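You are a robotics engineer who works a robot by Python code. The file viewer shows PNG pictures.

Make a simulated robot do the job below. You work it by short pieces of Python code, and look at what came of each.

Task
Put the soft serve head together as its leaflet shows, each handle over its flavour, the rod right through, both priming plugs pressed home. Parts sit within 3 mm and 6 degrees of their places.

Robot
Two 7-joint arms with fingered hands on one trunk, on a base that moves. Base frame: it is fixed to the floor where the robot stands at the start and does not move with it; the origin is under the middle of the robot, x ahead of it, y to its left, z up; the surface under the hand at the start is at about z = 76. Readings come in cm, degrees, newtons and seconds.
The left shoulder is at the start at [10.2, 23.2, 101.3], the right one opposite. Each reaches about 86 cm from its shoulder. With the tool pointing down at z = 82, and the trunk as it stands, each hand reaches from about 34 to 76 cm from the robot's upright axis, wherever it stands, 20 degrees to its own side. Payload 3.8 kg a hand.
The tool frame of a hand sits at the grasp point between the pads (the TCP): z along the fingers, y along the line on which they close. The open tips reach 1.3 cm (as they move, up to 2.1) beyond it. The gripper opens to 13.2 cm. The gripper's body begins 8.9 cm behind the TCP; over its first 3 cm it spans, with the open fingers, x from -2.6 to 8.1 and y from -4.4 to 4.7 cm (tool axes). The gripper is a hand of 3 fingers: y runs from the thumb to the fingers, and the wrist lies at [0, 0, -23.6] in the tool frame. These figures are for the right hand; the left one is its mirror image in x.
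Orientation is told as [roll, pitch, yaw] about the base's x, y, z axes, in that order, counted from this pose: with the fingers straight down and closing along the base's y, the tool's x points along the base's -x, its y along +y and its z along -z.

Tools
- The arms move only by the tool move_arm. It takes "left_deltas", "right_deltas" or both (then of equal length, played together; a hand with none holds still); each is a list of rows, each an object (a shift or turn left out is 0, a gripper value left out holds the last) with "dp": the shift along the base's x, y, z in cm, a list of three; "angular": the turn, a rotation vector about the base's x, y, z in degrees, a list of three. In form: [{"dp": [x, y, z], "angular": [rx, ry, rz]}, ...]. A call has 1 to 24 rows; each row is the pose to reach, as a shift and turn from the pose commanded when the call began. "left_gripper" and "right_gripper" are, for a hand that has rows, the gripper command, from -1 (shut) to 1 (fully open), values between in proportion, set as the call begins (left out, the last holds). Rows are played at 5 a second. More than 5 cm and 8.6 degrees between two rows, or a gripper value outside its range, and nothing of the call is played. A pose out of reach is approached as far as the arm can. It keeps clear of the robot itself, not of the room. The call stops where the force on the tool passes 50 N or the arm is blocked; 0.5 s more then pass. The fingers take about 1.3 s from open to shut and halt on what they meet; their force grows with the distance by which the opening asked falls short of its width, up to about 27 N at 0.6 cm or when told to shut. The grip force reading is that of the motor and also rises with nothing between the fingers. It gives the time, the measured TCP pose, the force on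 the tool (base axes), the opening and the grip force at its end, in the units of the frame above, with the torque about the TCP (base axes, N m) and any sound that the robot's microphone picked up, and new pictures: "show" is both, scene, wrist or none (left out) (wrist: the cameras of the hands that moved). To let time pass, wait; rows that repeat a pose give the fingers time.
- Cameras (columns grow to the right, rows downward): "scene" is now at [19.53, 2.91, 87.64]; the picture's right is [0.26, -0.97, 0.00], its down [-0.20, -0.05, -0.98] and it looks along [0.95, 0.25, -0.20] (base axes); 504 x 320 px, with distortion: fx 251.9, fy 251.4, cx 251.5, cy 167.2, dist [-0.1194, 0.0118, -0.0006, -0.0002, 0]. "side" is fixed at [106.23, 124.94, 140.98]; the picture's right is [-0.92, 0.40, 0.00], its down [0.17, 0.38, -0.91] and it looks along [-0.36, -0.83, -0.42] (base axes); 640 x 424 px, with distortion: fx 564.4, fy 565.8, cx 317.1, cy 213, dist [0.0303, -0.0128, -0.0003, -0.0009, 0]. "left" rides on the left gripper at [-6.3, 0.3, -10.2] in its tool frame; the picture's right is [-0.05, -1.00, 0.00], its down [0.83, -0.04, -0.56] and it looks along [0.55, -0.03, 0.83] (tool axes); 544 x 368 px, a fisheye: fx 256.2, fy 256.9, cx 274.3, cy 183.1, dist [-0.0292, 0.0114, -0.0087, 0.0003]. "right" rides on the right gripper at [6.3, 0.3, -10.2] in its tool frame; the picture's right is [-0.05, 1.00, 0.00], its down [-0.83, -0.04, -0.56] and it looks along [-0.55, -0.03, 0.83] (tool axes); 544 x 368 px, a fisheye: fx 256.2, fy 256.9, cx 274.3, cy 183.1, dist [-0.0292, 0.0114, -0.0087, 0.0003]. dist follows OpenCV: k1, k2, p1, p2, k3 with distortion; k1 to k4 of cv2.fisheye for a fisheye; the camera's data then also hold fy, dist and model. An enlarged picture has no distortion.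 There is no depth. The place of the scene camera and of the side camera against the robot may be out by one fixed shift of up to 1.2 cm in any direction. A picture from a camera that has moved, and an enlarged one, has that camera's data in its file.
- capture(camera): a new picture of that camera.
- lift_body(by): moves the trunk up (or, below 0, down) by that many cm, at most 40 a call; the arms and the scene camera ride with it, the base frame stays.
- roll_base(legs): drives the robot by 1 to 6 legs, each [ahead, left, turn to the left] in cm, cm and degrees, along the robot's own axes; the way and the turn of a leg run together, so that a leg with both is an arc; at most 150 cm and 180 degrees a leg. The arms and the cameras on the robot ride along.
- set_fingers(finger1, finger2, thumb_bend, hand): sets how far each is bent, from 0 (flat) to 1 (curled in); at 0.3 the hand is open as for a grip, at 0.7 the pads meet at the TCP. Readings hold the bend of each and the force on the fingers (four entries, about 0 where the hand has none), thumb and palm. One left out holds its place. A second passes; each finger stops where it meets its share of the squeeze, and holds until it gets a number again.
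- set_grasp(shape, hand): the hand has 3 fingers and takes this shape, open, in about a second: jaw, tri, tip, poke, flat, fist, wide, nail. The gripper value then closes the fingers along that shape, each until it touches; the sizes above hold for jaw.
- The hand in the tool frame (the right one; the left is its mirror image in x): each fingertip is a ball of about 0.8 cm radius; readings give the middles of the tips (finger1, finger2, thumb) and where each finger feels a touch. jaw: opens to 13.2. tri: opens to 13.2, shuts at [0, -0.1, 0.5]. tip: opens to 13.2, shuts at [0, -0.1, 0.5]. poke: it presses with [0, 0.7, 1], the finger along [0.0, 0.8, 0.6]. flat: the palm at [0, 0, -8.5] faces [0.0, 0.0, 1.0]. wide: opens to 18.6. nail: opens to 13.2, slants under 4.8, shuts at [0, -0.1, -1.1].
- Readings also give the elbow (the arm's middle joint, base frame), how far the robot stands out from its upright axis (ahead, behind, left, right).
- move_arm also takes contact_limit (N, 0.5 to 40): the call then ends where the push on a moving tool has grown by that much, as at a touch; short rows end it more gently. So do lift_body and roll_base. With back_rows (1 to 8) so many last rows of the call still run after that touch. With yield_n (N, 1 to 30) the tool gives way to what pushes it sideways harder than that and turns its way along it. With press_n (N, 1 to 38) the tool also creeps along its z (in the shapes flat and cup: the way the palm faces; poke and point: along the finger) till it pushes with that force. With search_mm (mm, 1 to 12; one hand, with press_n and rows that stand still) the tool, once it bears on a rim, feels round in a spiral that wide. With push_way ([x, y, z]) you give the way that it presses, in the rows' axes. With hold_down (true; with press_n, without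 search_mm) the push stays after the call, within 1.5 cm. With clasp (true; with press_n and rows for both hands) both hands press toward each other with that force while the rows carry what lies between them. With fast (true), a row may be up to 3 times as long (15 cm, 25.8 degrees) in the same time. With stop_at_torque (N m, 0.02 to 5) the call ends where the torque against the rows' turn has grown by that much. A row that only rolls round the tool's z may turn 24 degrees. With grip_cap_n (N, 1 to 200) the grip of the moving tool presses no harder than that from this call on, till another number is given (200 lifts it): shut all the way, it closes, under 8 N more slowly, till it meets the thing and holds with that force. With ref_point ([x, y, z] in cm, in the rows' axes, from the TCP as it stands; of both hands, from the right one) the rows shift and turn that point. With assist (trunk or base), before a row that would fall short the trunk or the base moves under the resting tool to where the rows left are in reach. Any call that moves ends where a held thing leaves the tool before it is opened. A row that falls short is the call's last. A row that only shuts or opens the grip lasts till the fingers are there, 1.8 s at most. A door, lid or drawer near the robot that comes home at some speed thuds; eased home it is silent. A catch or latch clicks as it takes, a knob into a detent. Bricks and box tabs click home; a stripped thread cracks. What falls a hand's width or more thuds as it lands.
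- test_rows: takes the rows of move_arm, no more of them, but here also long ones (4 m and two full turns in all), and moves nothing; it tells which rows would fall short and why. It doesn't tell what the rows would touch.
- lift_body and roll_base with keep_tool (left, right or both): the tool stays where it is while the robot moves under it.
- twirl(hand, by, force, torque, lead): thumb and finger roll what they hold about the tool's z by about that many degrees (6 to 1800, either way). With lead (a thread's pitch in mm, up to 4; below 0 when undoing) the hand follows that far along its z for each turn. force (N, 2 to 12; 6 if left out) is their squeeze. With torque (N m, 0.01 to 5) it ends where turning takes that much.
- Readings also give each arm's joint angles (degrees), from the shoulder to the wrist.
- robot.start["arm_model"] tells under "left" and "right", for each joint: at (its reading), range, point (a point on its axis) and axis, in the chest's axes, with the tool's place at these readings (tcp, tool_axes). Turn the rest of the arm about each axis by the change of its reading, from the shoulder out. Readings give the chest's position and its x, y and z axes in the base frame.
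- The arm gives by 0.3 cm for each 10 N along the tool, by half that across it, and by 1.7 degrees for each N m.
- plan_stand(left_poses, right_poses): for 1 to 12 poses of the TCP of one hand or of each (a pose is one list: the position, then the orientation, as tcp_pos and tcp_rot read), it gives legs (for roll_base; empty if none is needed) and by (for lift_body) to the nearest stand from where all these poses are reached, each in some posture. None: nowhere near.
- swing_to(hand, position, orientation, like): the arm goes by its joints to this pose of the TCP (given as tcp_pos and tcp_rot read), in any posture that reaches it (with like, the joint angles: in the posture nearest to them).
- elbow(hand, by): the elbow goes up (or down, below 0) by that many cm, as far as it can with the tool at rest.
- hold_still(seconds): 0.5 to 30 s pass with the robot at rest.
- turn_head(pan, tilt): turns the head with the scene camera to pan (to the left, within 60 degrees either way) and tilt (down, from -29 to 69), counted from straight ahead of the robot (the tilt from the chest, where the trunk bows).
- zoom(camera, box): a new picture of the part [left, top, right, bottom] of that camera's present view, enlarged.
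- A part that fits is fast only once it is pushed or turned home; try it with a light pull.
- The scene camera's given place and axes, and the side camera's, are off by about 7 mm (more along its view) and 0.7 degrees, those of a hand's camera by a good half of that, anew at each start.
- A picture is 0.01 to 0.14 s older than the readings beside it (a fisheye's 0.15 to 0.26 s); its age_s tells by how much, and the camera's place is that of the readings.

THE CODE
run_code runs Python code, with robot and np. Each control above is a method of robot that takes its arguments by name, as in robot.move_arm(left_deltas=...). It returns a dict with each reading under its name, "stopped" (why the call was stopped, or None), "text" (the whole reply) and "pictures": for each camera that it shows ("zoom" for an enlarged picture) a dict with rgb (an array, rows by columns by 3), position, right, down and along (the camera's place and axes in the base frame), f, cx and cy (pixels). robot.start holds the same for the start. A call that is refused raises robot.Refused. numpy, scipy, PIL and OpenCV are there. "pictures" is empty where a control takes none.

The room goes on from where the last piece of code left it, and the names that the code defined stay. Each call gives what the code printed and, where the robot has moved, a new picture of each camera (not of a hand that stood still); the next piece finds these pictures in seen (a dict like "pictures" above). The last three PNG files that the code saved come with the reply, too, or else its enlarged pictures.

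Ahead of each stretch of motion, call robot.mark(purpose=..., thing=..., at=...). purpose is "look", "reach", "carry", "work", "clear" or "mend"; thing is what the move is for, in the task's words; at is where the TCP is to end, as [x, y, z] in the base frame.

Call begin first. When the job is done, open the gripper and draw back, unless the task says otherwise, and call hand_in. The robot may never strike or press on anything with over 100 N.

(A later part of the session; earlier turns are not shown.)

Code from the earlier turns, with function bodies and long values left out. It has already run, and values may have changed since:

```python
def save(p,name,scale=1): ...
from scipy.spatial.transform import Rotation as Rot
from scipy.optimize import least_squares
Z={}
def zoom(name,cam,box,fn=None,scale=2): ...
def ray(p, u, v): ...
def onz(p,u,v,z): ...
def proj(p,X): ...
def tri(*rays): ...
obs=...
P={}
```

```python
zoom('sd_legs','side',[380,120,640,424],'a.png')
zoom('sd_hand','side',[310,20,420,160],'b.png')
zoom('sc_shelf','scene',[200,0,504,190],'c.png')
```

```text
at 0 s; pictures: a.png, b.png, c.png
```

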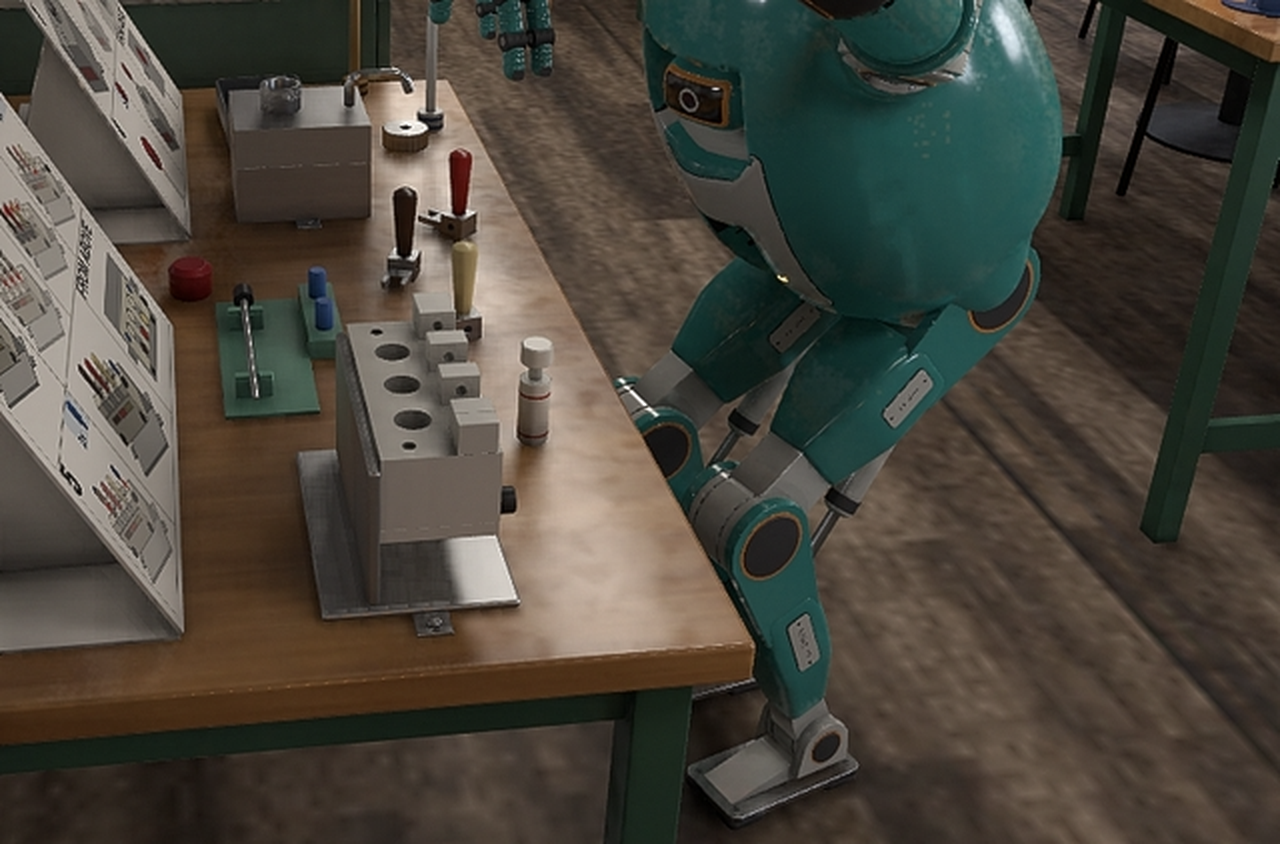

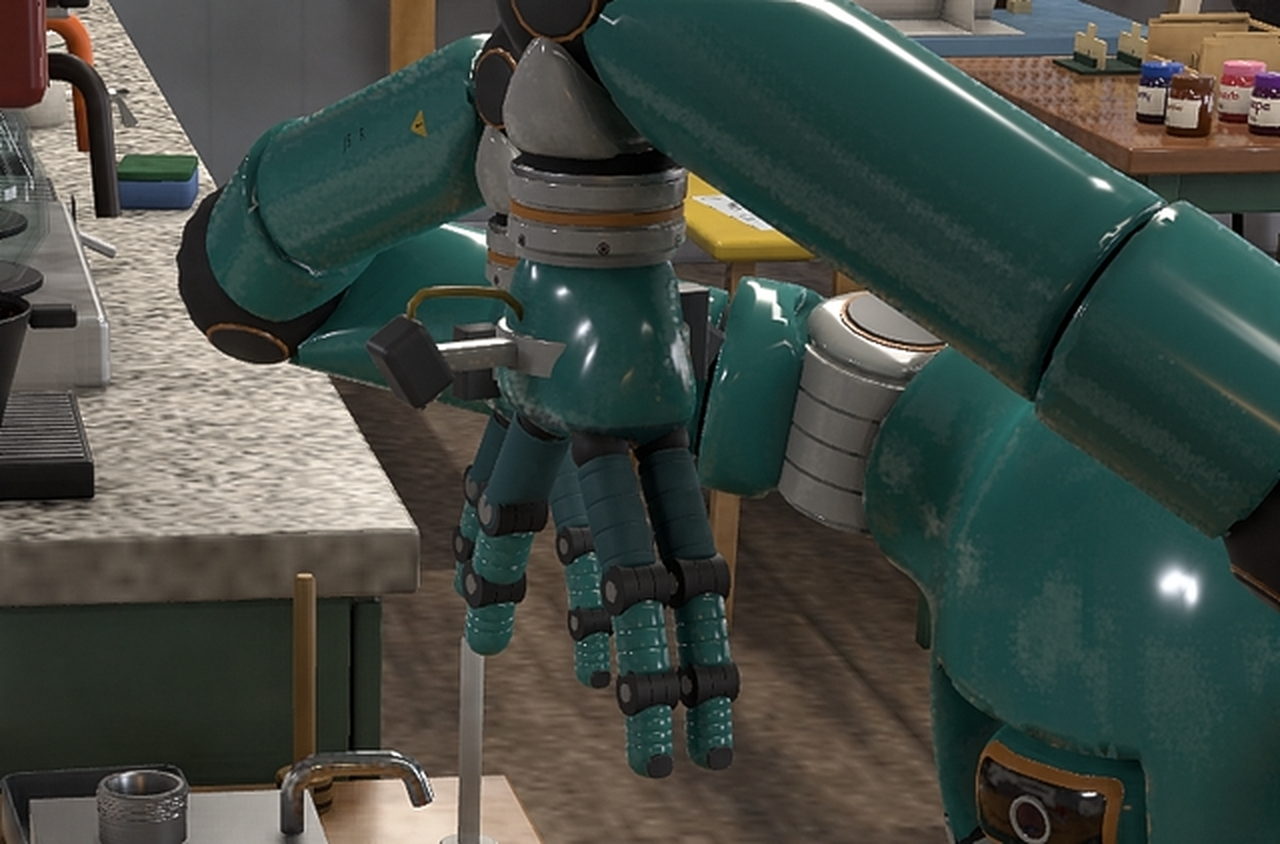

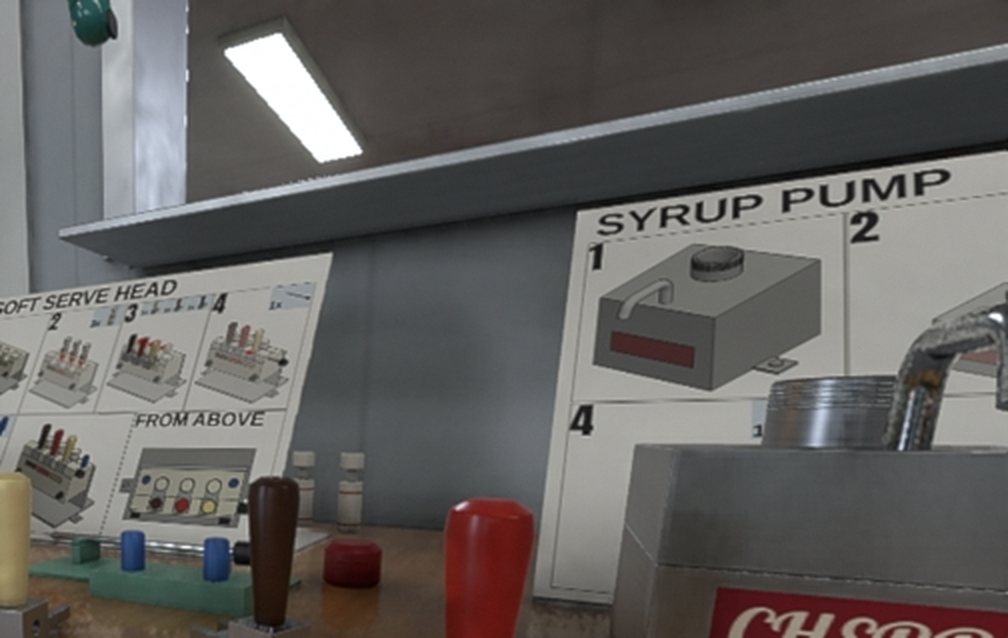

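```python
zoom('sc_under','scene',[0,160,300,320],'a.png')
zoom('l_legs','left',[200,110,420,368],'b.png')
zoom('r_table','right',[30,10,330,340],'c.png')
```

```text
at 0 s; pictures: a.png, b.png, c.png
```

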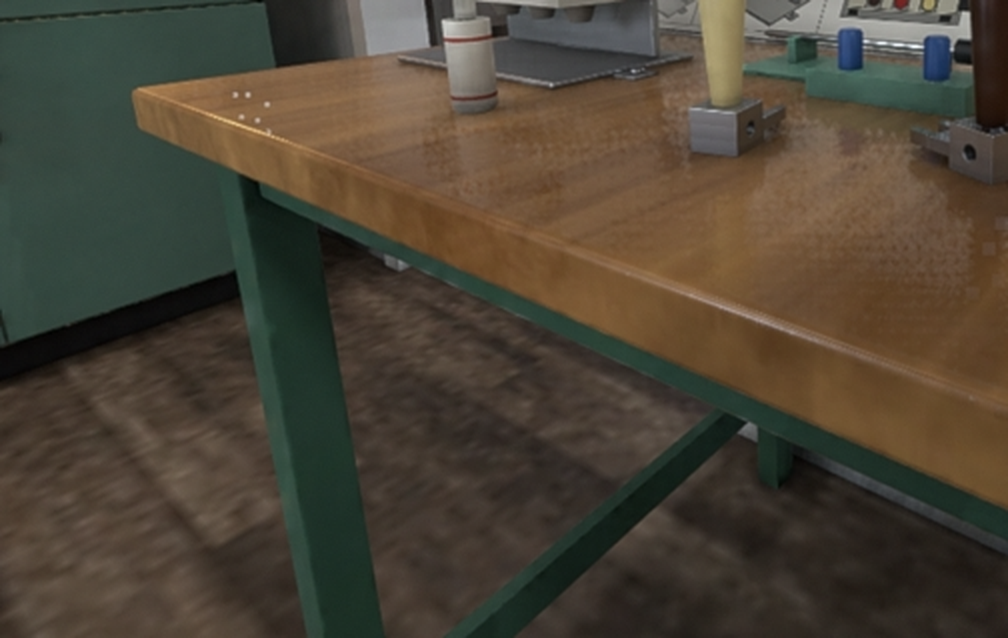

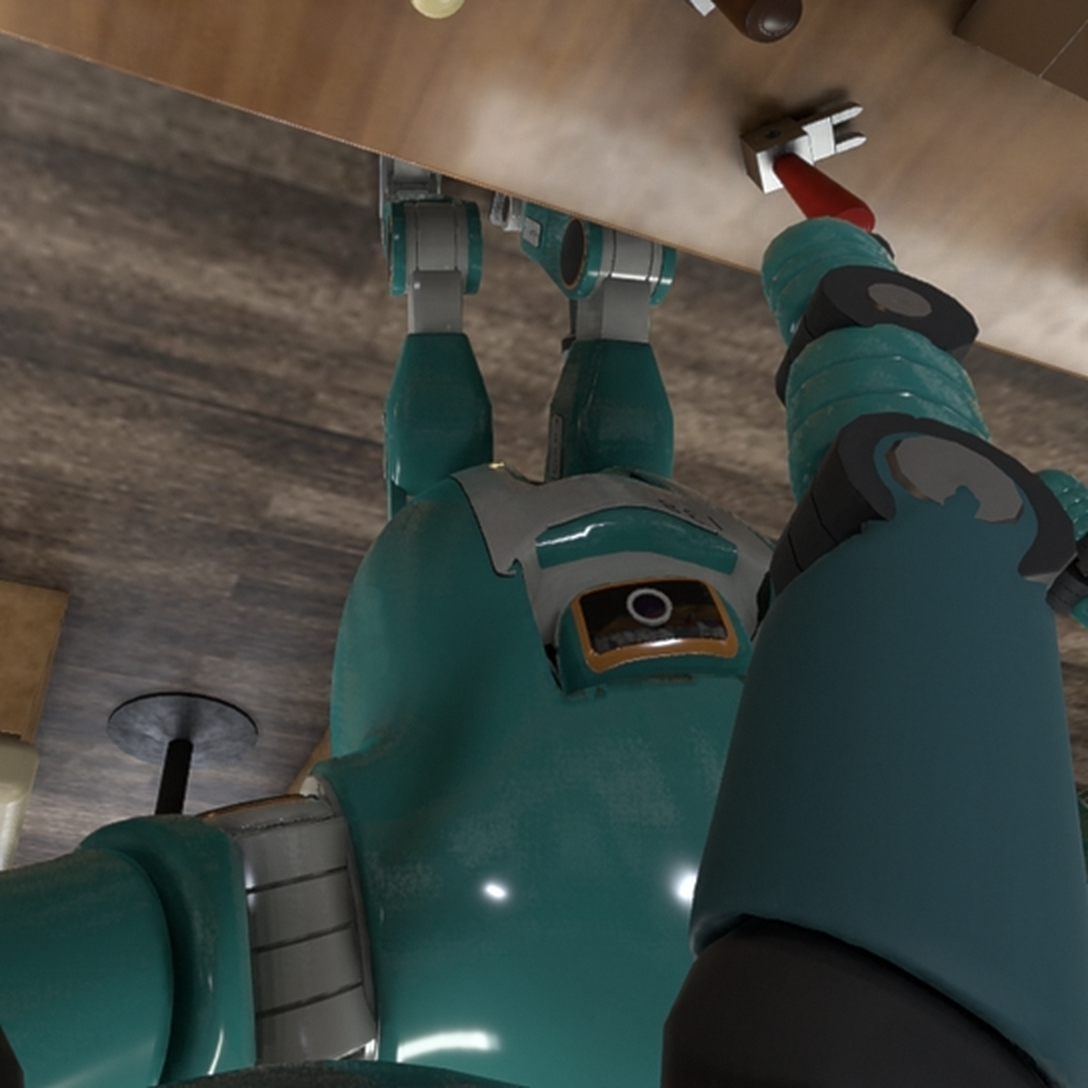

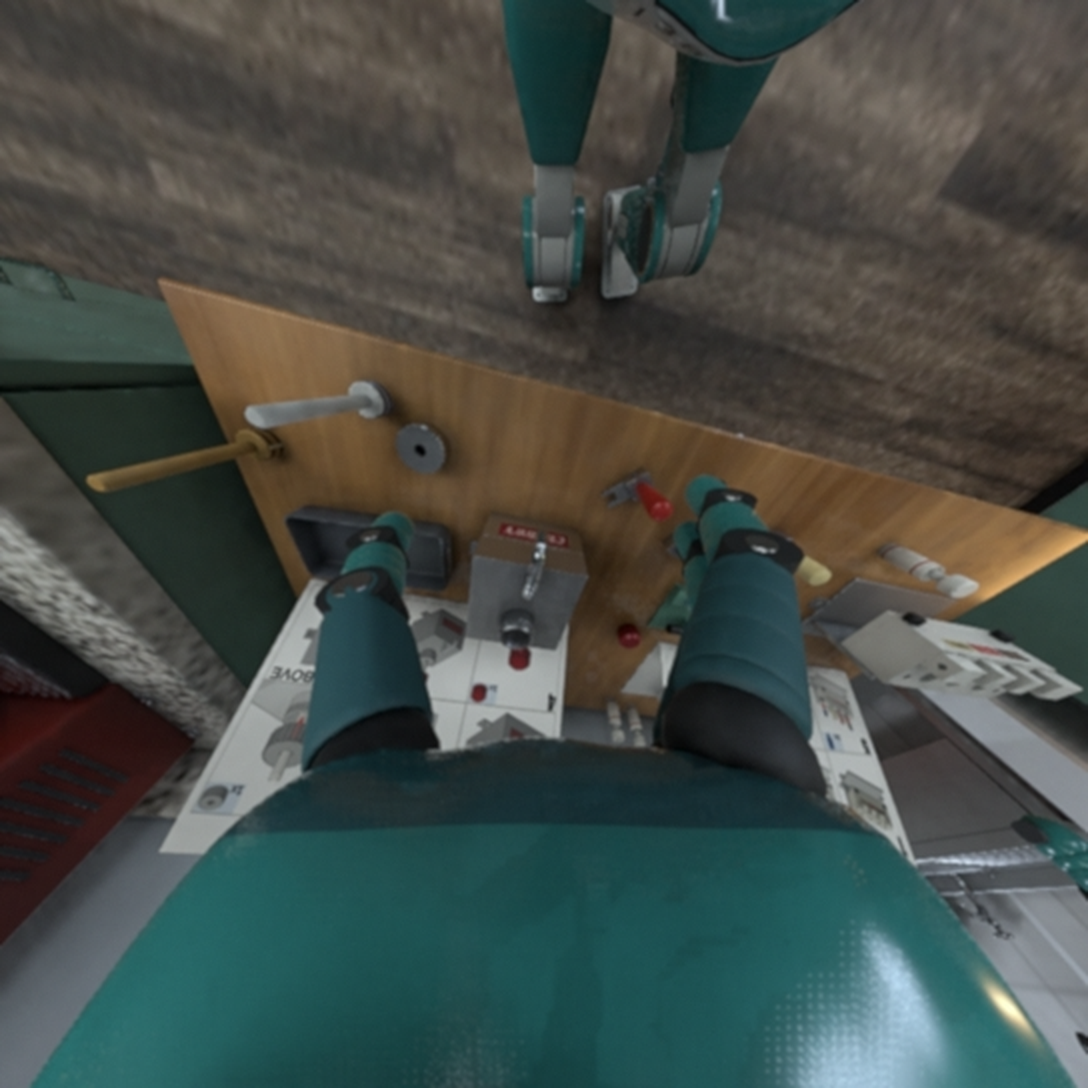

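```python
CAMS=['scene','side','left','right']
CAL={c:np.zeros(6) for c in CAMS}
def pose(p,cal=None):
    c=(cal or CAL)[p['cam']]
    R=np.stack([p['right'],p['down'],p['along']],1).astype(float)
    U,_,Vt=np.linalg.svd(R);R=U@Vt
    return np.array(p['position'])+R@c[:3], R@Rot.from_rotvec(np.radians(c[3:])).as_matrix()
def ray(p,u,v,cal=None):
    s=p.get('scale',1);o,R=pose(p,cal)
    u=(u+0.5)/s-0.5; v=(v+0.5)/s-0.5
    d=R@np.array([(u-p['cx'])/p['f'],(v-p['cy'])/p['f'],1]);return o,d/np.linalg.norm(d)
def proj(p,X,cal=None):
    o,R=pose(p,cal);Y=(np.atleast_2d(X)-o)@R;s=p.get('scale',1)
    return np.stack([(Y[:,0]/Y[:,2]*p['f']+p['cx']+0.5)*s-0.5,(Y[:,1]/Y[:,2]*p['f']+p['cy']+0.5)*s-0.5],1)
obs.update({
'matRR':[('r_back',497,186),('sd_mat',339,338),('sc_mid',776,331)],
'blkFL':[('l_parts',227,298),('sc_mid',327,311)],
'blkRR':[('l_parts',624,328),('sd_mat',635,270)],
'blkRL':[('l_parts',276,157),('sd_mat',675,471)],
'blkFR':[('l_parts',566,444),('sd_mat',752,264),('sc_mid',657,347)],
'screw':[('l_parts',984,622),('sd_mat',669,44),('sc_red',629,314)],
'screwH':[('l_head',985,659),('sc_head',738,503)],
'tabFL':[('l_head',497,886),('sd_wide',1026,737),('sc_under',134,90),('r_table',1088,538)][:3],
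'tabFR':[('sd_wide',778,287),('r_table',159,279)],
'syrFL':[('l_parts',869,807),('sc_red',706,418),('sd_mat',893,29)],
'lugTRF':[('l_head',782,695),('sc_head',555,91),('sd_head',623,99)],
'lugTRR':[('l_head',780,598),('sc_head',627,95),('sd_head',495,105)],
'lug2TRR':[('l_head',553,497),('sd_head',542,242)],
'lug3TRR':[('l_head',359,412),('sd_head',582,358)],
'lug4TRR':[('l_head',137,315),('sd_head',626,483)],
'shelfR':[('sd_wide',428,93)],
})
obs['red'].append(('r_table',661,509))
obs['v1top'].append(('r_table',968,589))
zc={'tabFL':(76,.15),'tabFR':(76,.15),'syrFL':(76,.2)}
SIG={'scene':(0.8,0.45),'side':(0.9,0.45),'left':(0.3,0.27),'right':(0.3,0.27)}
def BA(obs,zc={},verbose=True):
    keys=[k for k in obs if len(obs[k])>1]
    X0=np.array([tri(*[ray(Z[n],u,w) for n,u,w in obs[k]])[0] for k in keys])
    def res(x):
        cal={c:x[6*i:6*i+6] for i,c in enumerate(CAMS)};X=x[24:].reshape(-1,3);out=[]
        for c in CAMS: out+= list(cal[c][:3]/SIG[c][0])+list(cal[c][3:]/SIG[c][1])
        for k,Xk in zip(keys,X):
            for n,u,v in obs[k]: out+=list((proj(Z[n],Xk,cal)[0]-[u,v])/2.0)
            if k in zc: out.append((Xk[2]-zc[k][0])/zc[k][1])
        return np.array(out)
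    s=least_squares(res,np.r_[np.concatenate([CAL[c] for c in CAMS]),X0.ravel()],loss='soft_l1')
    cal={c:s.x[6*i:6*i+6] for i,c in enumerate(CAMS)};X=dict(zip(keys,s.x[24:].reshape(-1,3)))
    return cal,X
cal,P=BA(obs,zc);CAL.update(cal);print(CAL)
TH=np.radians(-15.8);U=np.array([np.cos(TH),np.sin(TH),0]);W=np.array([-np.sin(TH),np.cos(TH),0]);K=np.array([0,0,1.]);RT=np.stack([U,W,K],1)
T=lambda X:np.array(X)@RT
B=lambda *a:RT@np.array(a if len(a)==3 else a[0],float)
for k in P: print(k,P[k],T(P[k]),[round(float(np.linalg.norm(proj(Z[n],P[k])[0]-[u,v])),1) for n,u,v in obs[k]])
```

```text
{'scene': array([ 0.16,  0.94, -0.11,  0.32,  0.32,  0.27]), 'side': array([ 0.9 ,  0.64, -0.52, -0.44,  0.35, -0.38]), 'left': array([ 0.07, -0.15,  0.19, -0.11,  0.05, -0.12]), 'right': array([ 0.  ,  0.08, -0.04, -0.15, -0.29, -0.  ])}
v1top [52.05 35.21 84.46] [40.5  48.05 84.46] [1.4, 3.3, 1.6, 0.6]
hC [67.63 46.32 87.62] [52.46 62.99 87.62] [1.9, 1.4]
hT [66.35 41.89 87.61] [52.44 58.37 87.61] [1.3, 1.0]
hV [65.06 37.44 87.6 ] [52.41 53.74 87.6 ] [0.7, 0.6]
pL [69.15 49.11 87.61] [53.16 66.09 87.61] [0.2, 0.2]
pR [64.84 34.24 87.6 ] [53.07 50.6  87.6 ] [0.2, 0.1]
rodhole [60.49 33.95 88.76] [48.96 49.14 88.76] [0.2, 0.2]
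rh2 [62.15 39.73 88.77] [48.99 55.15 88.77] [0.7, 0.6]
rh3 [63.45 44.2  88.75] [49.02 59.8  88.75] [0.5, 0.5]
cornerRR [66.33 32.21 87.56] [55.06 49.05 87.56] [0.2, 0.5, 0.2]
plateFR [57.37 34.19 76.46] [45.89 48.51 76.46] [2.1, 0.9]
plateRR [69.69 30.54 76.48] [58.75 48.36 76.48] [0.6, 2.7, 0.9]
yel [49.34 17.58 84.74] [42.69 30.35 84.74] [0.9, 0.7, 1.3]
brn [49.05  4.8  84.72] [45.89 17.97 84.72] [0.1, 0.1, 0.5]
red [39.95 -1.91 84.78] [38.96  9.04 84.78] [0.5, 0.6, 2.8]
vA [94.87 -0.1  84.29] [91.31 25.74 84.29] [1.8, 0.5, 1.3]
vB [98.43  5.05 84.24] [93.34 31.65 84.24] [0.1, 0.1]
plL [61.06 14.59 80.29] [54.78 30.66 80.29] [2.4, 2.0, 1.1]
plR [59.39  8.84 80.31] [54.74 24.68 80.31] [1.0, 1.7, 1.1]
rodtip [70.78 24.58 78.23] [61.42 42.92 78.23] [1.5, 0.8]
cap [68.5   0.47 78.98] [65.79 19.11 78.98] [1.9, 1.8, 0.2]
leafTR [ 86.89   2.94 102.54] [ 82.81  26.49 102.54] [0.4, 1.1]
leafTL [ 98.58  43.45 102.6 ] [ 83.03  68.65 102.6 ] [0.2, 0.2]
standRR [91.01  1.87 76.17] [87.06 26.58 76.17] [0.5, 0.6]
standFR [72.3   7.11 76.46] [67.63 26.52 76.46] [0.3, 0.2]
shelfL [ 95.97  33.02 108.4 ] [ 83.36  57.9  108.4 ] [1.2, 1.8]
matRR [67.35  4.01 76.31] [63.72 22.19 76.31] [3.8, 0.7, 2.2]
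blkFL [60.09 17.47 77.74] [53.07 33.17 77.74] [2.4, 3.5]
blkRR [60.05  6.02 77.75] [56.14 22.15 77.75] [0.6, 0.8]
blkRL [63.1  16.57 77.8 ] [56.21 33.13 77.8 ] [1.2, 1.6]
blkFR [57.21  6.86 77.81] [53.18 22.17 77.81] [0.4, 1.6, 1.7]
screw [53.02 -9.5  76.51] [53.6   5.3  76.51] [1.1, 0.8, 0.4]
screwH [62.63 31.23 76.55] [51.76 47.1  76.55] [1.3, 0.8]
tabFL [50.96 62.27 76.02] [32.08 73.8  76.02] [0.8, 0.1, 0.6]
tabFR [ 20.27 -44.62  75.99] [ 31.65 -37.42  75.99] [3.6, 1.0]
syrFL [46.42 -8.96 76.1 ] [47.11  4.01 76.1 ] [0.9, 0.8, 1.4]
lugTRF [59.26 34.35 89.78] [47.67 49.18 89.78] [2.0, 1.3, 2.7]
lugTRR [61.66 33.56 89.76] [50.19 49.08 89.76] [2.3, 1.9, 2.2]
lug2TRR [63.37 39.34 89.76] [50.26 55.11 89.76] [1.7, 1.3]
lug3TRR [64.64 43.76 89.74] [50.29 59.71 89.74] [1.4, 1.0]
lug4TRR [65.93 48.24 89.75] [50.31 64.37 89.75] [1.1, 0.9]
at 0 s; pictures: none, as the robot has not moved
```

```python
zoom('sc_v1','scene',[95,138,130,188],'a.png')
zoom('l_yel','left',[275,45,320,115],'b.png')
zoom('sc_yelb','scene',[180,170,230,205],'c.png')
```

```text
at 0 s; pictures: a.png, b.png, c.png
```

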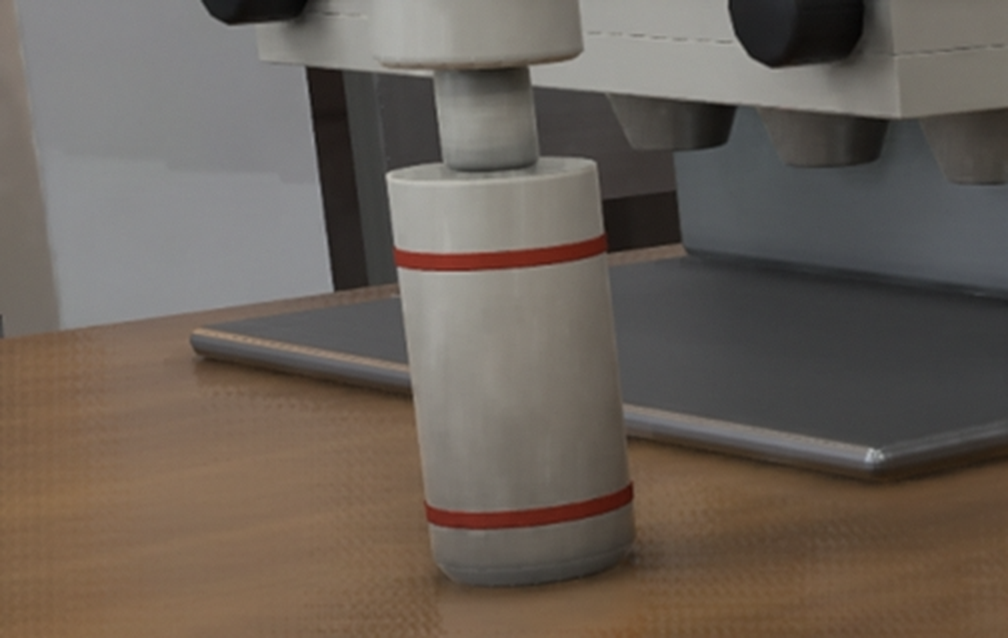

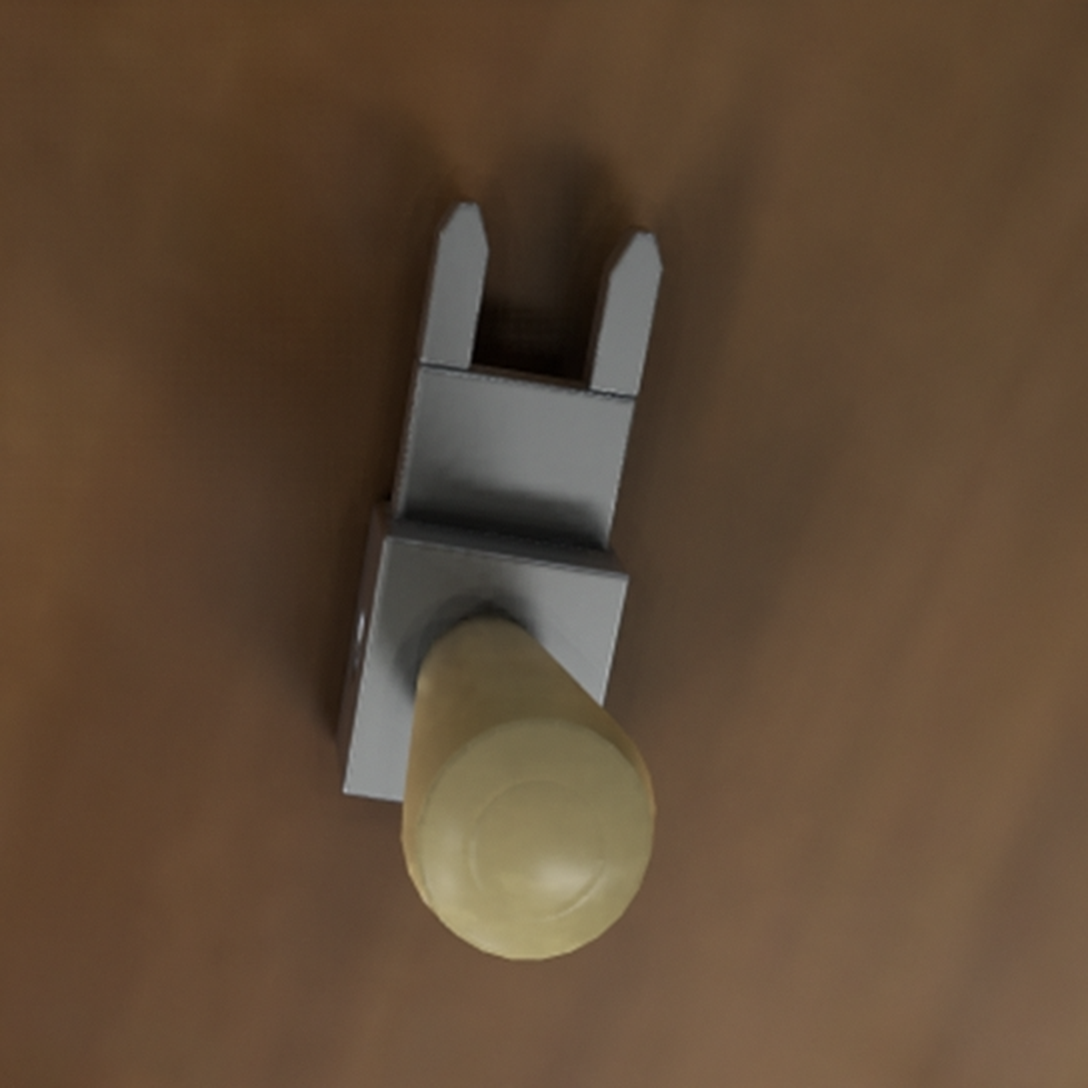

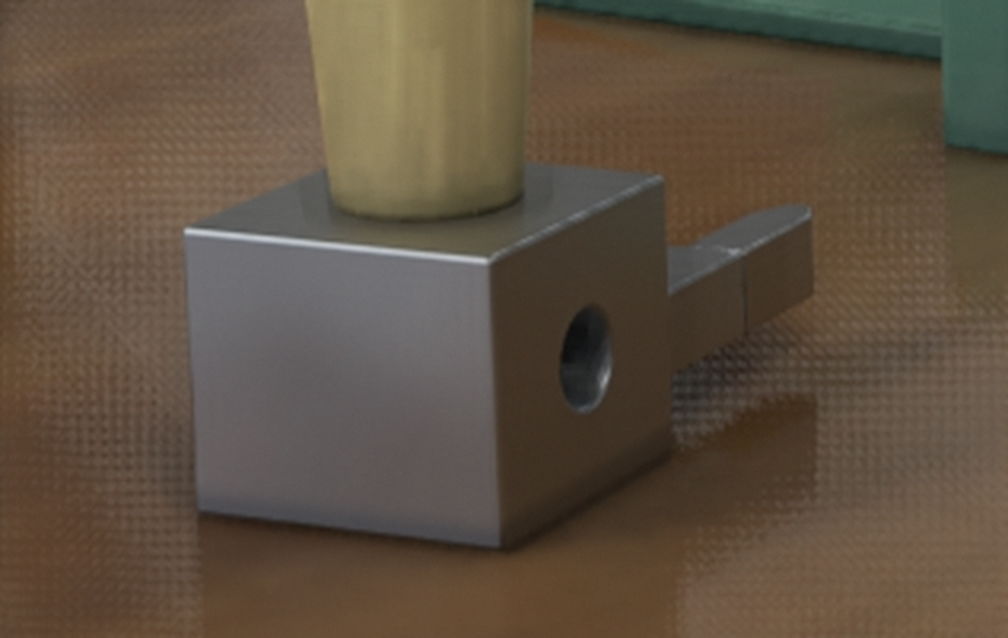

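```python
zoom('l_brn','left',[345,62,410,125],'a.png')
zoom('l_red','left',[382,125,432,180],'b.png')
zoom('sc_redb','scene',[335,205,425,260],'c.png')
```

```text
at 0 s; pictures: a.png, b.png, c.png
```

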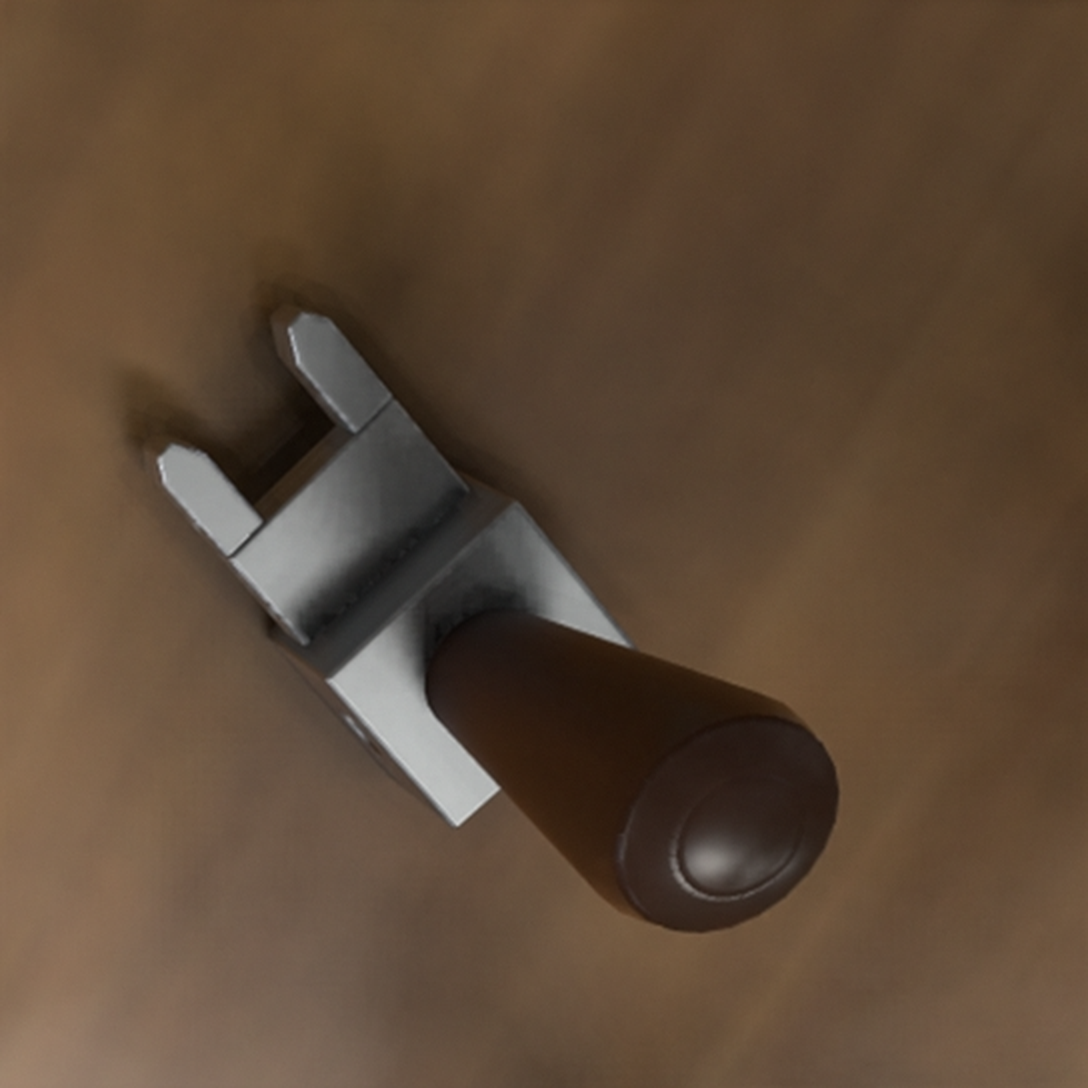

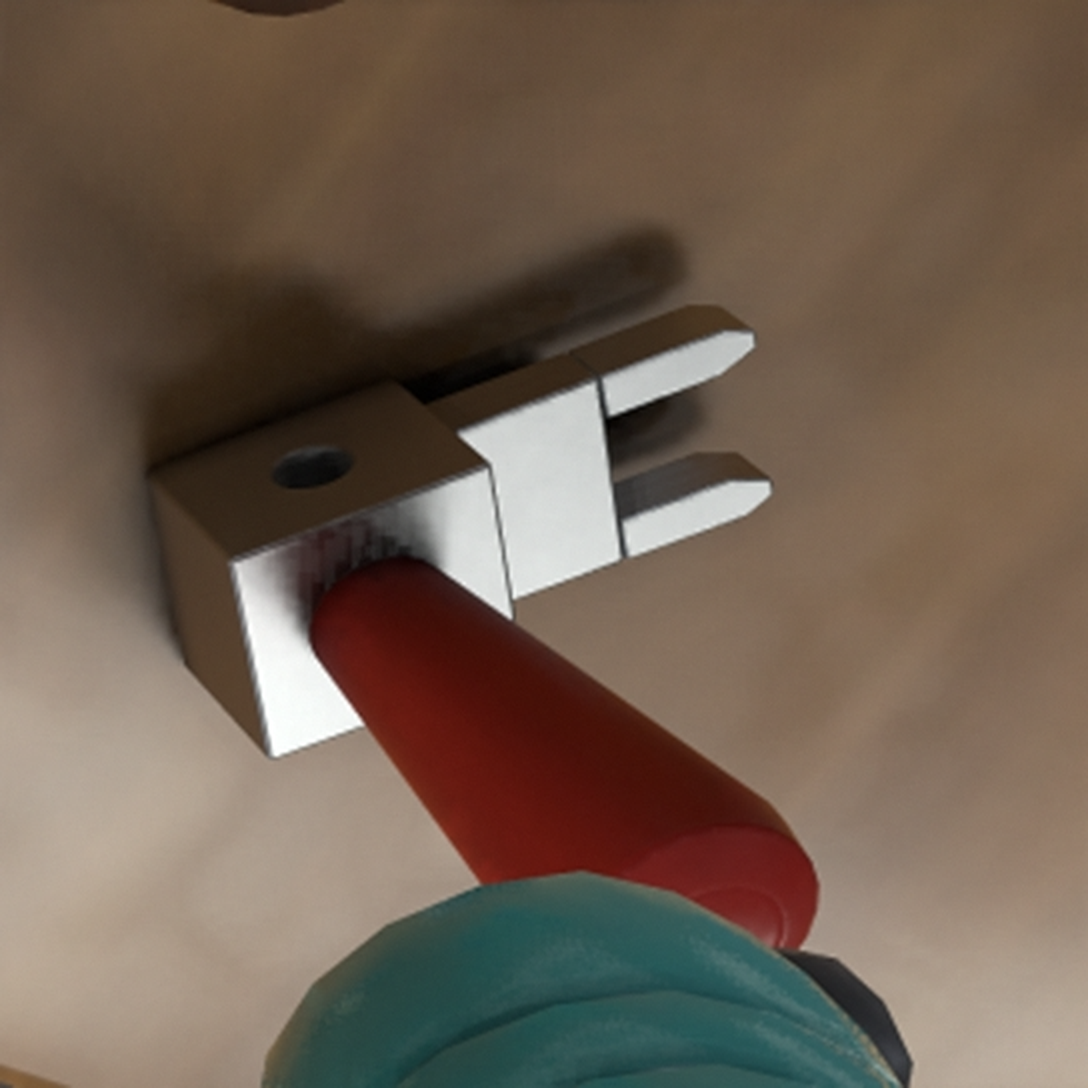

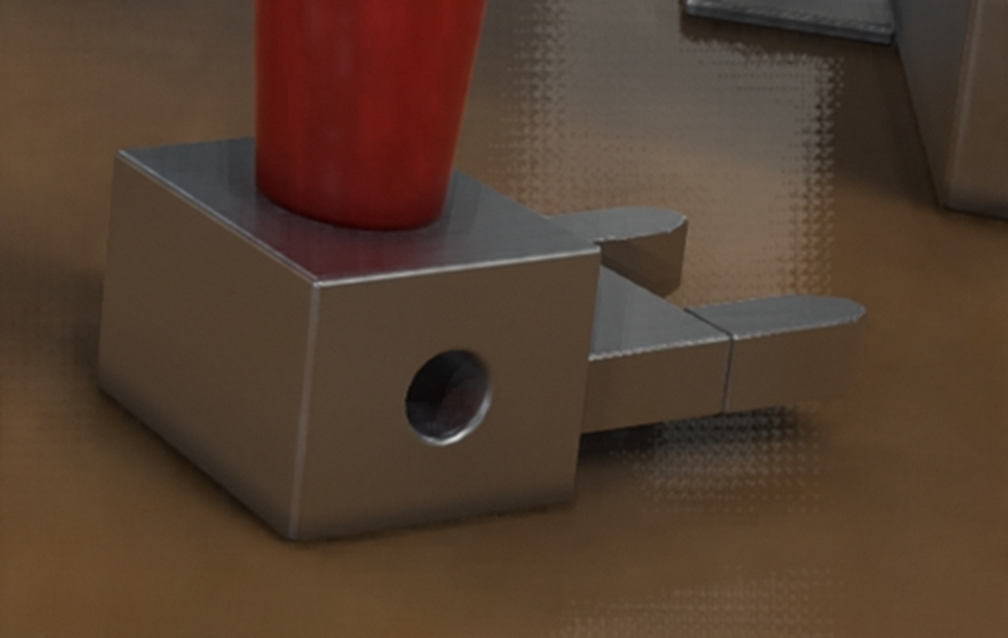

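```python
HD=dict(L=1.3,Wd=1.25,H=2.1,zf=1.45,wf=1.1,a1=2.9,a2=4.6,bt=.85,zh=1.1,wi=.6)
def hpt(n,d):
    s={'l':1,'r':-1}.get(n[-1],0);k=n[:-1]
    return np.array({'ft':[d['L'],s*d['Wd'],d['H']],'rt':[-d['L'],s*d['Wd'],d['H']],'fb':[d['L'],s*d['Wd'],0],'rb':[-d['L'],s*d['Wd'],0],'root':[d['a1'],s*d['wf'],d['zf']],'inn':[d['a1'],s*d['wi'],d['zf']],'tip':[d['a2'],s*d['bt'],d['zf']],'hole':[0,s*d['Wd'],d['zh']],'top':[0,0,8.75]}[k])
hob={'yel':[('l_yel','ftl',387,537),('l_yel','ftr',629,574),('l_yel','rtl',344,794),('l_yel','rootl',421,363),('l_yel','rootr',636,398),('l_yel','innl',470,371),('l_yel','innr',589,390),('l_yel','tipl',469,204),('l_yel','tipr',645,233),
('sc_yelb','rtl',184,231),('sc_yelb','rtr',491,261),('sc_yelb','ftr',662,176),('sc_yelb','rbl',198,513),('sc_yelb','rbr',502,548),('sc_yelb','holer',586,358),('sc_yelb','rootr',742,253),('sc_yelb','tipr',806,206)],
'brn':[('l_brn','ftl',329,681),('l_brn','ftr',518,502),('l_brn','rtl',457,826),('l_brn','rootl',229,558),('l_brn','rootr',394,398),('l_brn','tipl',166,449),('l_brn','tipr',297,316),('sc_mid','holel',663,482),('sc_mid','rtl',711,447),('sc_mid','rbl',709,546),('sc_mid','ftl',623,420),('sc_mid','rtr',796,425)],
'red':[('l_red','ftl',490,467),('l_red','rtl',232,561),('l_red','rtr',272,758),('l_red','rootl',598,376),('l_red','rootr',624,558),('l_red','tipl',754,339),('l_red','tipr',771,490),('l_red','holel',313,467),('sc_redb','rtl',119,152),('sc_redb','rtr',318,285),('sc_redb','ftr',600,249),('sc_redb','rbr',294,541),('sc_redb','holer',448,397),('sc_redb','rootr',731,336),('sc_redb','tipr',862,308),('sc_redb','tipl',684,216)]}
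Rz=lambda a:Rot.from_euler('z',a,degrees=True).as_matrix()
def res(x):
    d=dict(zip(HD,x[:10]));out=[]
    for i,k in enumerate(hob):
        q=x[10+4*i:14+4*i]
        for n,pt,u,v in hob[k]: out+=list((proj(Z[n],q[:3]+Rz(q[3])@hpt(pt,d))[0]-[u,v]))
    return np.array(out)
s=least_squares(res,np.r_[list(HD.values()),49.3,17.6,76,-5,49,4.8,76,42,40,-1.9,76,-62],loss='soft_l1',f_scale=2)
HD=dict(zip(HD,s.x[:10]));print({k:round(v,3) for k,v in HD.items()});HP=dict(zip(hob,s.x[10:].reshape(3,4)));print(HP,np.abs(s.fun).mean())
# valve profile: distance of silhouette rays from the axis
def prof(p,c,pts):
    for u,v in pts:
        o,d=ray(p,u,v);t=((c[:2]-o[:2])@d[:2])/(d[:2]@d[:2]);X=o+t*d;print('  r %.2f z %.2f'%(np.cross(np.r_[d[:2]/np.linalg.norm(d[:2]),0],np.r_[X[:2]-c[:2],0])[2],X[2]-76),end=';')
    print()
prof(Z['sc_v1'],P['v1top'],[(387,176),(597,163),(373,52),(583,42),(437,100),(532,100),(430,548),(636,535),(447,570),(622,560)])
prof(Z['sc_head'],P['v1top'],[(306,289),(411,284)])
prof(Z['sc_red'],P['red'],[(437,69),(516,68),(408,84),(542,86),(401,120),(543,122),(402,250),(517,255),(403,410),(485,415)])
prof(Z['sc_mid'],P['plL'],[(393,234),(445,234),(394,305),(445,305)])
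print('holes',[T(onz(Z['sd_head'],u,v,87.6)) for u,v in [(360,313),(486,313),(344,241),(389,241),(426,554),(563,554)]])
print('lugs',[T(onz(Z['l_head'],u,v,89.76)) for u,v in [(664,545),(674,654),(479,463),(500,591),(573,614),(274,372),(318,508),(389,538),(190,455),(41,268)]])
```

```text
{'L': np.float64(1.287), 'Wd': np.float64(1.27), 'H': np.float64(2.154), 'zf': np.float64(1.141), 'wf': np.float64(1.126), 'a1': np.float64(2.822), 'a2': np.float64(4.315), 'bt': np.float64(0.913), 'zh': np.float64(1.063), 'wi': np.float64(0.625)}
{'yel': array([49.18, 17.53, 76.09, -5.42]), 'brn': array([48.91,  4.73, 76.1 , 51.29]), 'red': array([ 39.89,  -1.92,  76.08, -62.36])} 1.6421973345627432
  r 1.21 z 5.48;  r -1.19 z 5.49;  r 1.19 z 7.09;  r -1.19 z 7.10;  r 0.55 z 6.43;  r -0.52 z 6.37;  r 1.25 z 0.52;  r -1.16 z 0.37;  r 1.09 z 0.19;  r -0.96 z 0.04;
  r 1.21 z 8.34;  r -1.21 z 8.39;
  r 0.62 z 8.74;  r -0.61 z 8.81;  r 1.08 z 8.45;  r -1.04 z 8.52;  r 1.14 z 7.79;  r -1.11 z 7.90;  r 0.94 z 5.35;  r -0.94 z 5.49;  r 0.68 z 2.21;  r -0.70 z 2.39;
  r 0.86 z 4.12;  r -0.74 z 4.11;  r 0.85 z 1.89;  r -0.73 z 1.88;
holes [array([53.61, 53.59, 87.6 ]), array([51.15, 53.89, 87.6 ]), array([53.51, 50.55, 87.6 ]), array([52.61, 50.66, 87.6 ]), array([53.67, 62.81, 87.6 ]), array([51.2 , 63.12, 87.6 ])]
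lugs [array([50.21, 52.28, 89.76]), array([47.67, 52.39, 89.76]), array([50.27, 56.93, 89.76]), array([47.52, 57.2 , 89.76]), array([47.67, 55.21, 89.76]), array([50.32, 61.54, 89.76]), array([47.77, 61.63, 89.76]), array([47.73, 59.94, 89.76]), array([47.81, 64.53, 89.76]), array([50.39, 66.19, 89.76])]
at 0 s; pictures: none, as the robot has not moved
```

```python
ZT=76.08
print('syr TL',T(tri(ray(Z['sc_shelf'],577,211),ray(Z['sd_wide'],432,208))[0]))
print('syr BL',T(tri(ray(Z['sc_red'],541,222),ray(Z['sd_wide'],575,411),ray(Z['r_back'],79,175))[0]))
print('rear edge',[T(onz(Z['r_back'],u,v,ZT)) for u,v in [(50,603),(540,660)]],[T(onz(Z['sd_wide'],u,v,ZT)) for u,v in [(165,812),(361,302)]])
print('support',T(onz(Z['r_back'],541,545,76.3)),T(onz(Z['sd_wide'],348,685,76.3)))
def onu(p,a,b,u0):
    o,d=ray(p,a,b);return o+d*(u0-o@U)/(d@U)
def onw(p,a,b,u0):
    o,d=ray(p,a,b);return o+d*(u0-o@W)/(d@W)
print('shelf',[T(onu(Z['sc_shelf'],a,b,83.3)) for a,b in [(60,238),(500,155),(1000,60)]])
print('syrup top',T(tri(ray(Z['sc_red'],741,169),ray(Z['sd_all'],620,80))[0]), T(onw(Z['sd_all'],620,20,4)),T(onw(Z['sd_all'],410,27,4)))
print('valves',[T(onz(Z['r_back'],u,v,ZT+.2)) for u,v in [(306,575),(411,612)]])
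print('rod',[T(onz(Z['l_parts'],u,v,78.25)) for u,v in [(617,20),(692,48),(560,-5)]],T(onz(Z['r_back'],608,200,78.25)))
print('knee',T(tri(ray(Z['l_legs'],437,230),ray(Z['r_table'],680,235))[0]),tri(ray(Z['l_legs'],650,606),ray(Z['sd_legs'],688,98))[0])
AM=robot.start['arm_model']
def fk(side,q):
    m=AM[side];R=np.eye(3);t=np.zeros(3);pts=[]
    for i in range(7):
        p=np.array(m['point'][i]);a=np.array(m['axis'][i]);a=a/np.linalg.norm(a)
        pts.append(R@p+t)
        Ri=Rot.from_rotvec(a*np.radians(q[i]-m['at'][i])).as_matrix()
        t=t+R@(p-Ri@p);R=R@Ri
    return R@np.array(m['tcp'])+t,R@np.array(m['tool_axes']).T,pts
S=robot.start
C0=np.array(S['chest position']);CA0=np.array(S['chest axes']).T
for s in ['left','right']:
    p,R,pts=fk(s,S[s+'_joint angles']);print(C0+CA0@p,(CA0@R).round(2).tolist(),[C0+CA0@x for x in pts[1:6:2]])
R0=np.diag([-1.,1,-1])
def rpy(R): return Rot.from_matrix(R@R0).as_euler('xyz',degrees=True)
def fromrpy(a): return Rot.from_euler('xyz',a,degrees=True).as_matrix()@R0
def Rside(psi,phi,camup=True,side='right'):
    z=RT@np.array([np.cos(np.radians(psi))*np.cos(np.radians(phi)),np.sin(np.radians(psi))*np.cos(np.radians(phi)),-np.sin(np.radians(phi))])
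    x=K-z*(z@K);x/=np.linalg.norm(x)
    if camup!=(side=='right'): x=-x
    return np.stack([x,np.cross(z,x),z],1)
def Rdown(ydeg):
    y=RT@np.array([np.cos(np.radians(ydeg)),np.sin(np.radians(ydeg)),0]);z=-K
    return np.stack([np.cross(y,z),y,z],1)
pz=lambda p,R:[float(a) for a in np.r_[p,rpy(R)]]
gA=pz(np.r_[P['vA'][:2],82.3],Rside(20,15));gB=pz(np.r_[P['vB'][:2],82.3],Rside(35,15))
iT=pz(P['hT']+[0,0,7],Rside(45,15))
print(robot.plan_stand(right_poses=[gA,gB,iT]))
print(robot.plan_stand(left_poses=[pz(np.r_[P['vA'][:2],82.3],Rside(20,15,True,'left')),pz(np.r_[P['vB'][:2],82.3],Rside(35,15,True,'left'))]))
```

```text
syr TL [ 80.49   7.71 102.55]
syr BL [65.71  7.88 76.6 ]
rear edge [array([96.78, 15.26, 76.08]), array([96.98, 40.29, 76.08])] [array([97.33, 73.99, 76.08]), array([ 96.51, -37.45,  76.08])]
support [86.13 34.9  76.3 ] [86.08 60.45 76.3 ]
shelf [array([ 83.3 ,  57.81, 108.23]), array([ 83.3 ,  13.44, 108.4 ]), array([ 83.3 , -13.45, 108.54])]
syrup top [47.17  4.07 81.97] [47.19  4.   86.1 ] [60.89  4.   86.2 ]
valves [array([91.1 , 25.79, 76.28]), array([93.34, 31.86, 76.28])]
rod [array([61.17, 26.15, 78.25]), array([61.36, 24.06, 78.25]), array([61.08, 27.74, 78.25])] [61.61 24.37 78.25]
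knee [ 8.35 13.4  41.8 ] [16.97  2.25 88.55]
[ 50.42  20.61 104.07] [[-1.0, 0.0, -0.0], [0.0, 1.0, 0.0], [0.0, 0.0, -1.0]] [array([ 10.16,  23.3 , 101.36]), array([ 33.85,  41.39, 114.01]), array([ 50.43,  20.6 , 127.7 ])]
[ 34.97 -12.55  95.88] [[-1.0, 0.0, -0.0], [0.0, 1.0, -0.0], [0.0, -0.0, -1.0]] [array([ 10.26, -23.31, 100.75]), array([ 37.44, -39.68, 107.18]), array([ 34.99, -12.55, 119.51])]
{'stopped': None, 'text': 'legs: [[22.5, 7.5, 0.0]]\nby: 0.0', 'legs': [[22.5, 7.5, 0.0]], 'by': 0.0, 'pictures': {}}
{'stopped': None, 'text': 'legs: [[15.0, -7.5, 0.0], [0.0, 0.0, -15.0]]\nby: 0.0', 'legs': [[15.0, -7.5, 0.0], [0.0, 0.0, -15.0]], 'by': 0.0, 'pictures': {}}
at 0 s; pictures: scene, side
```

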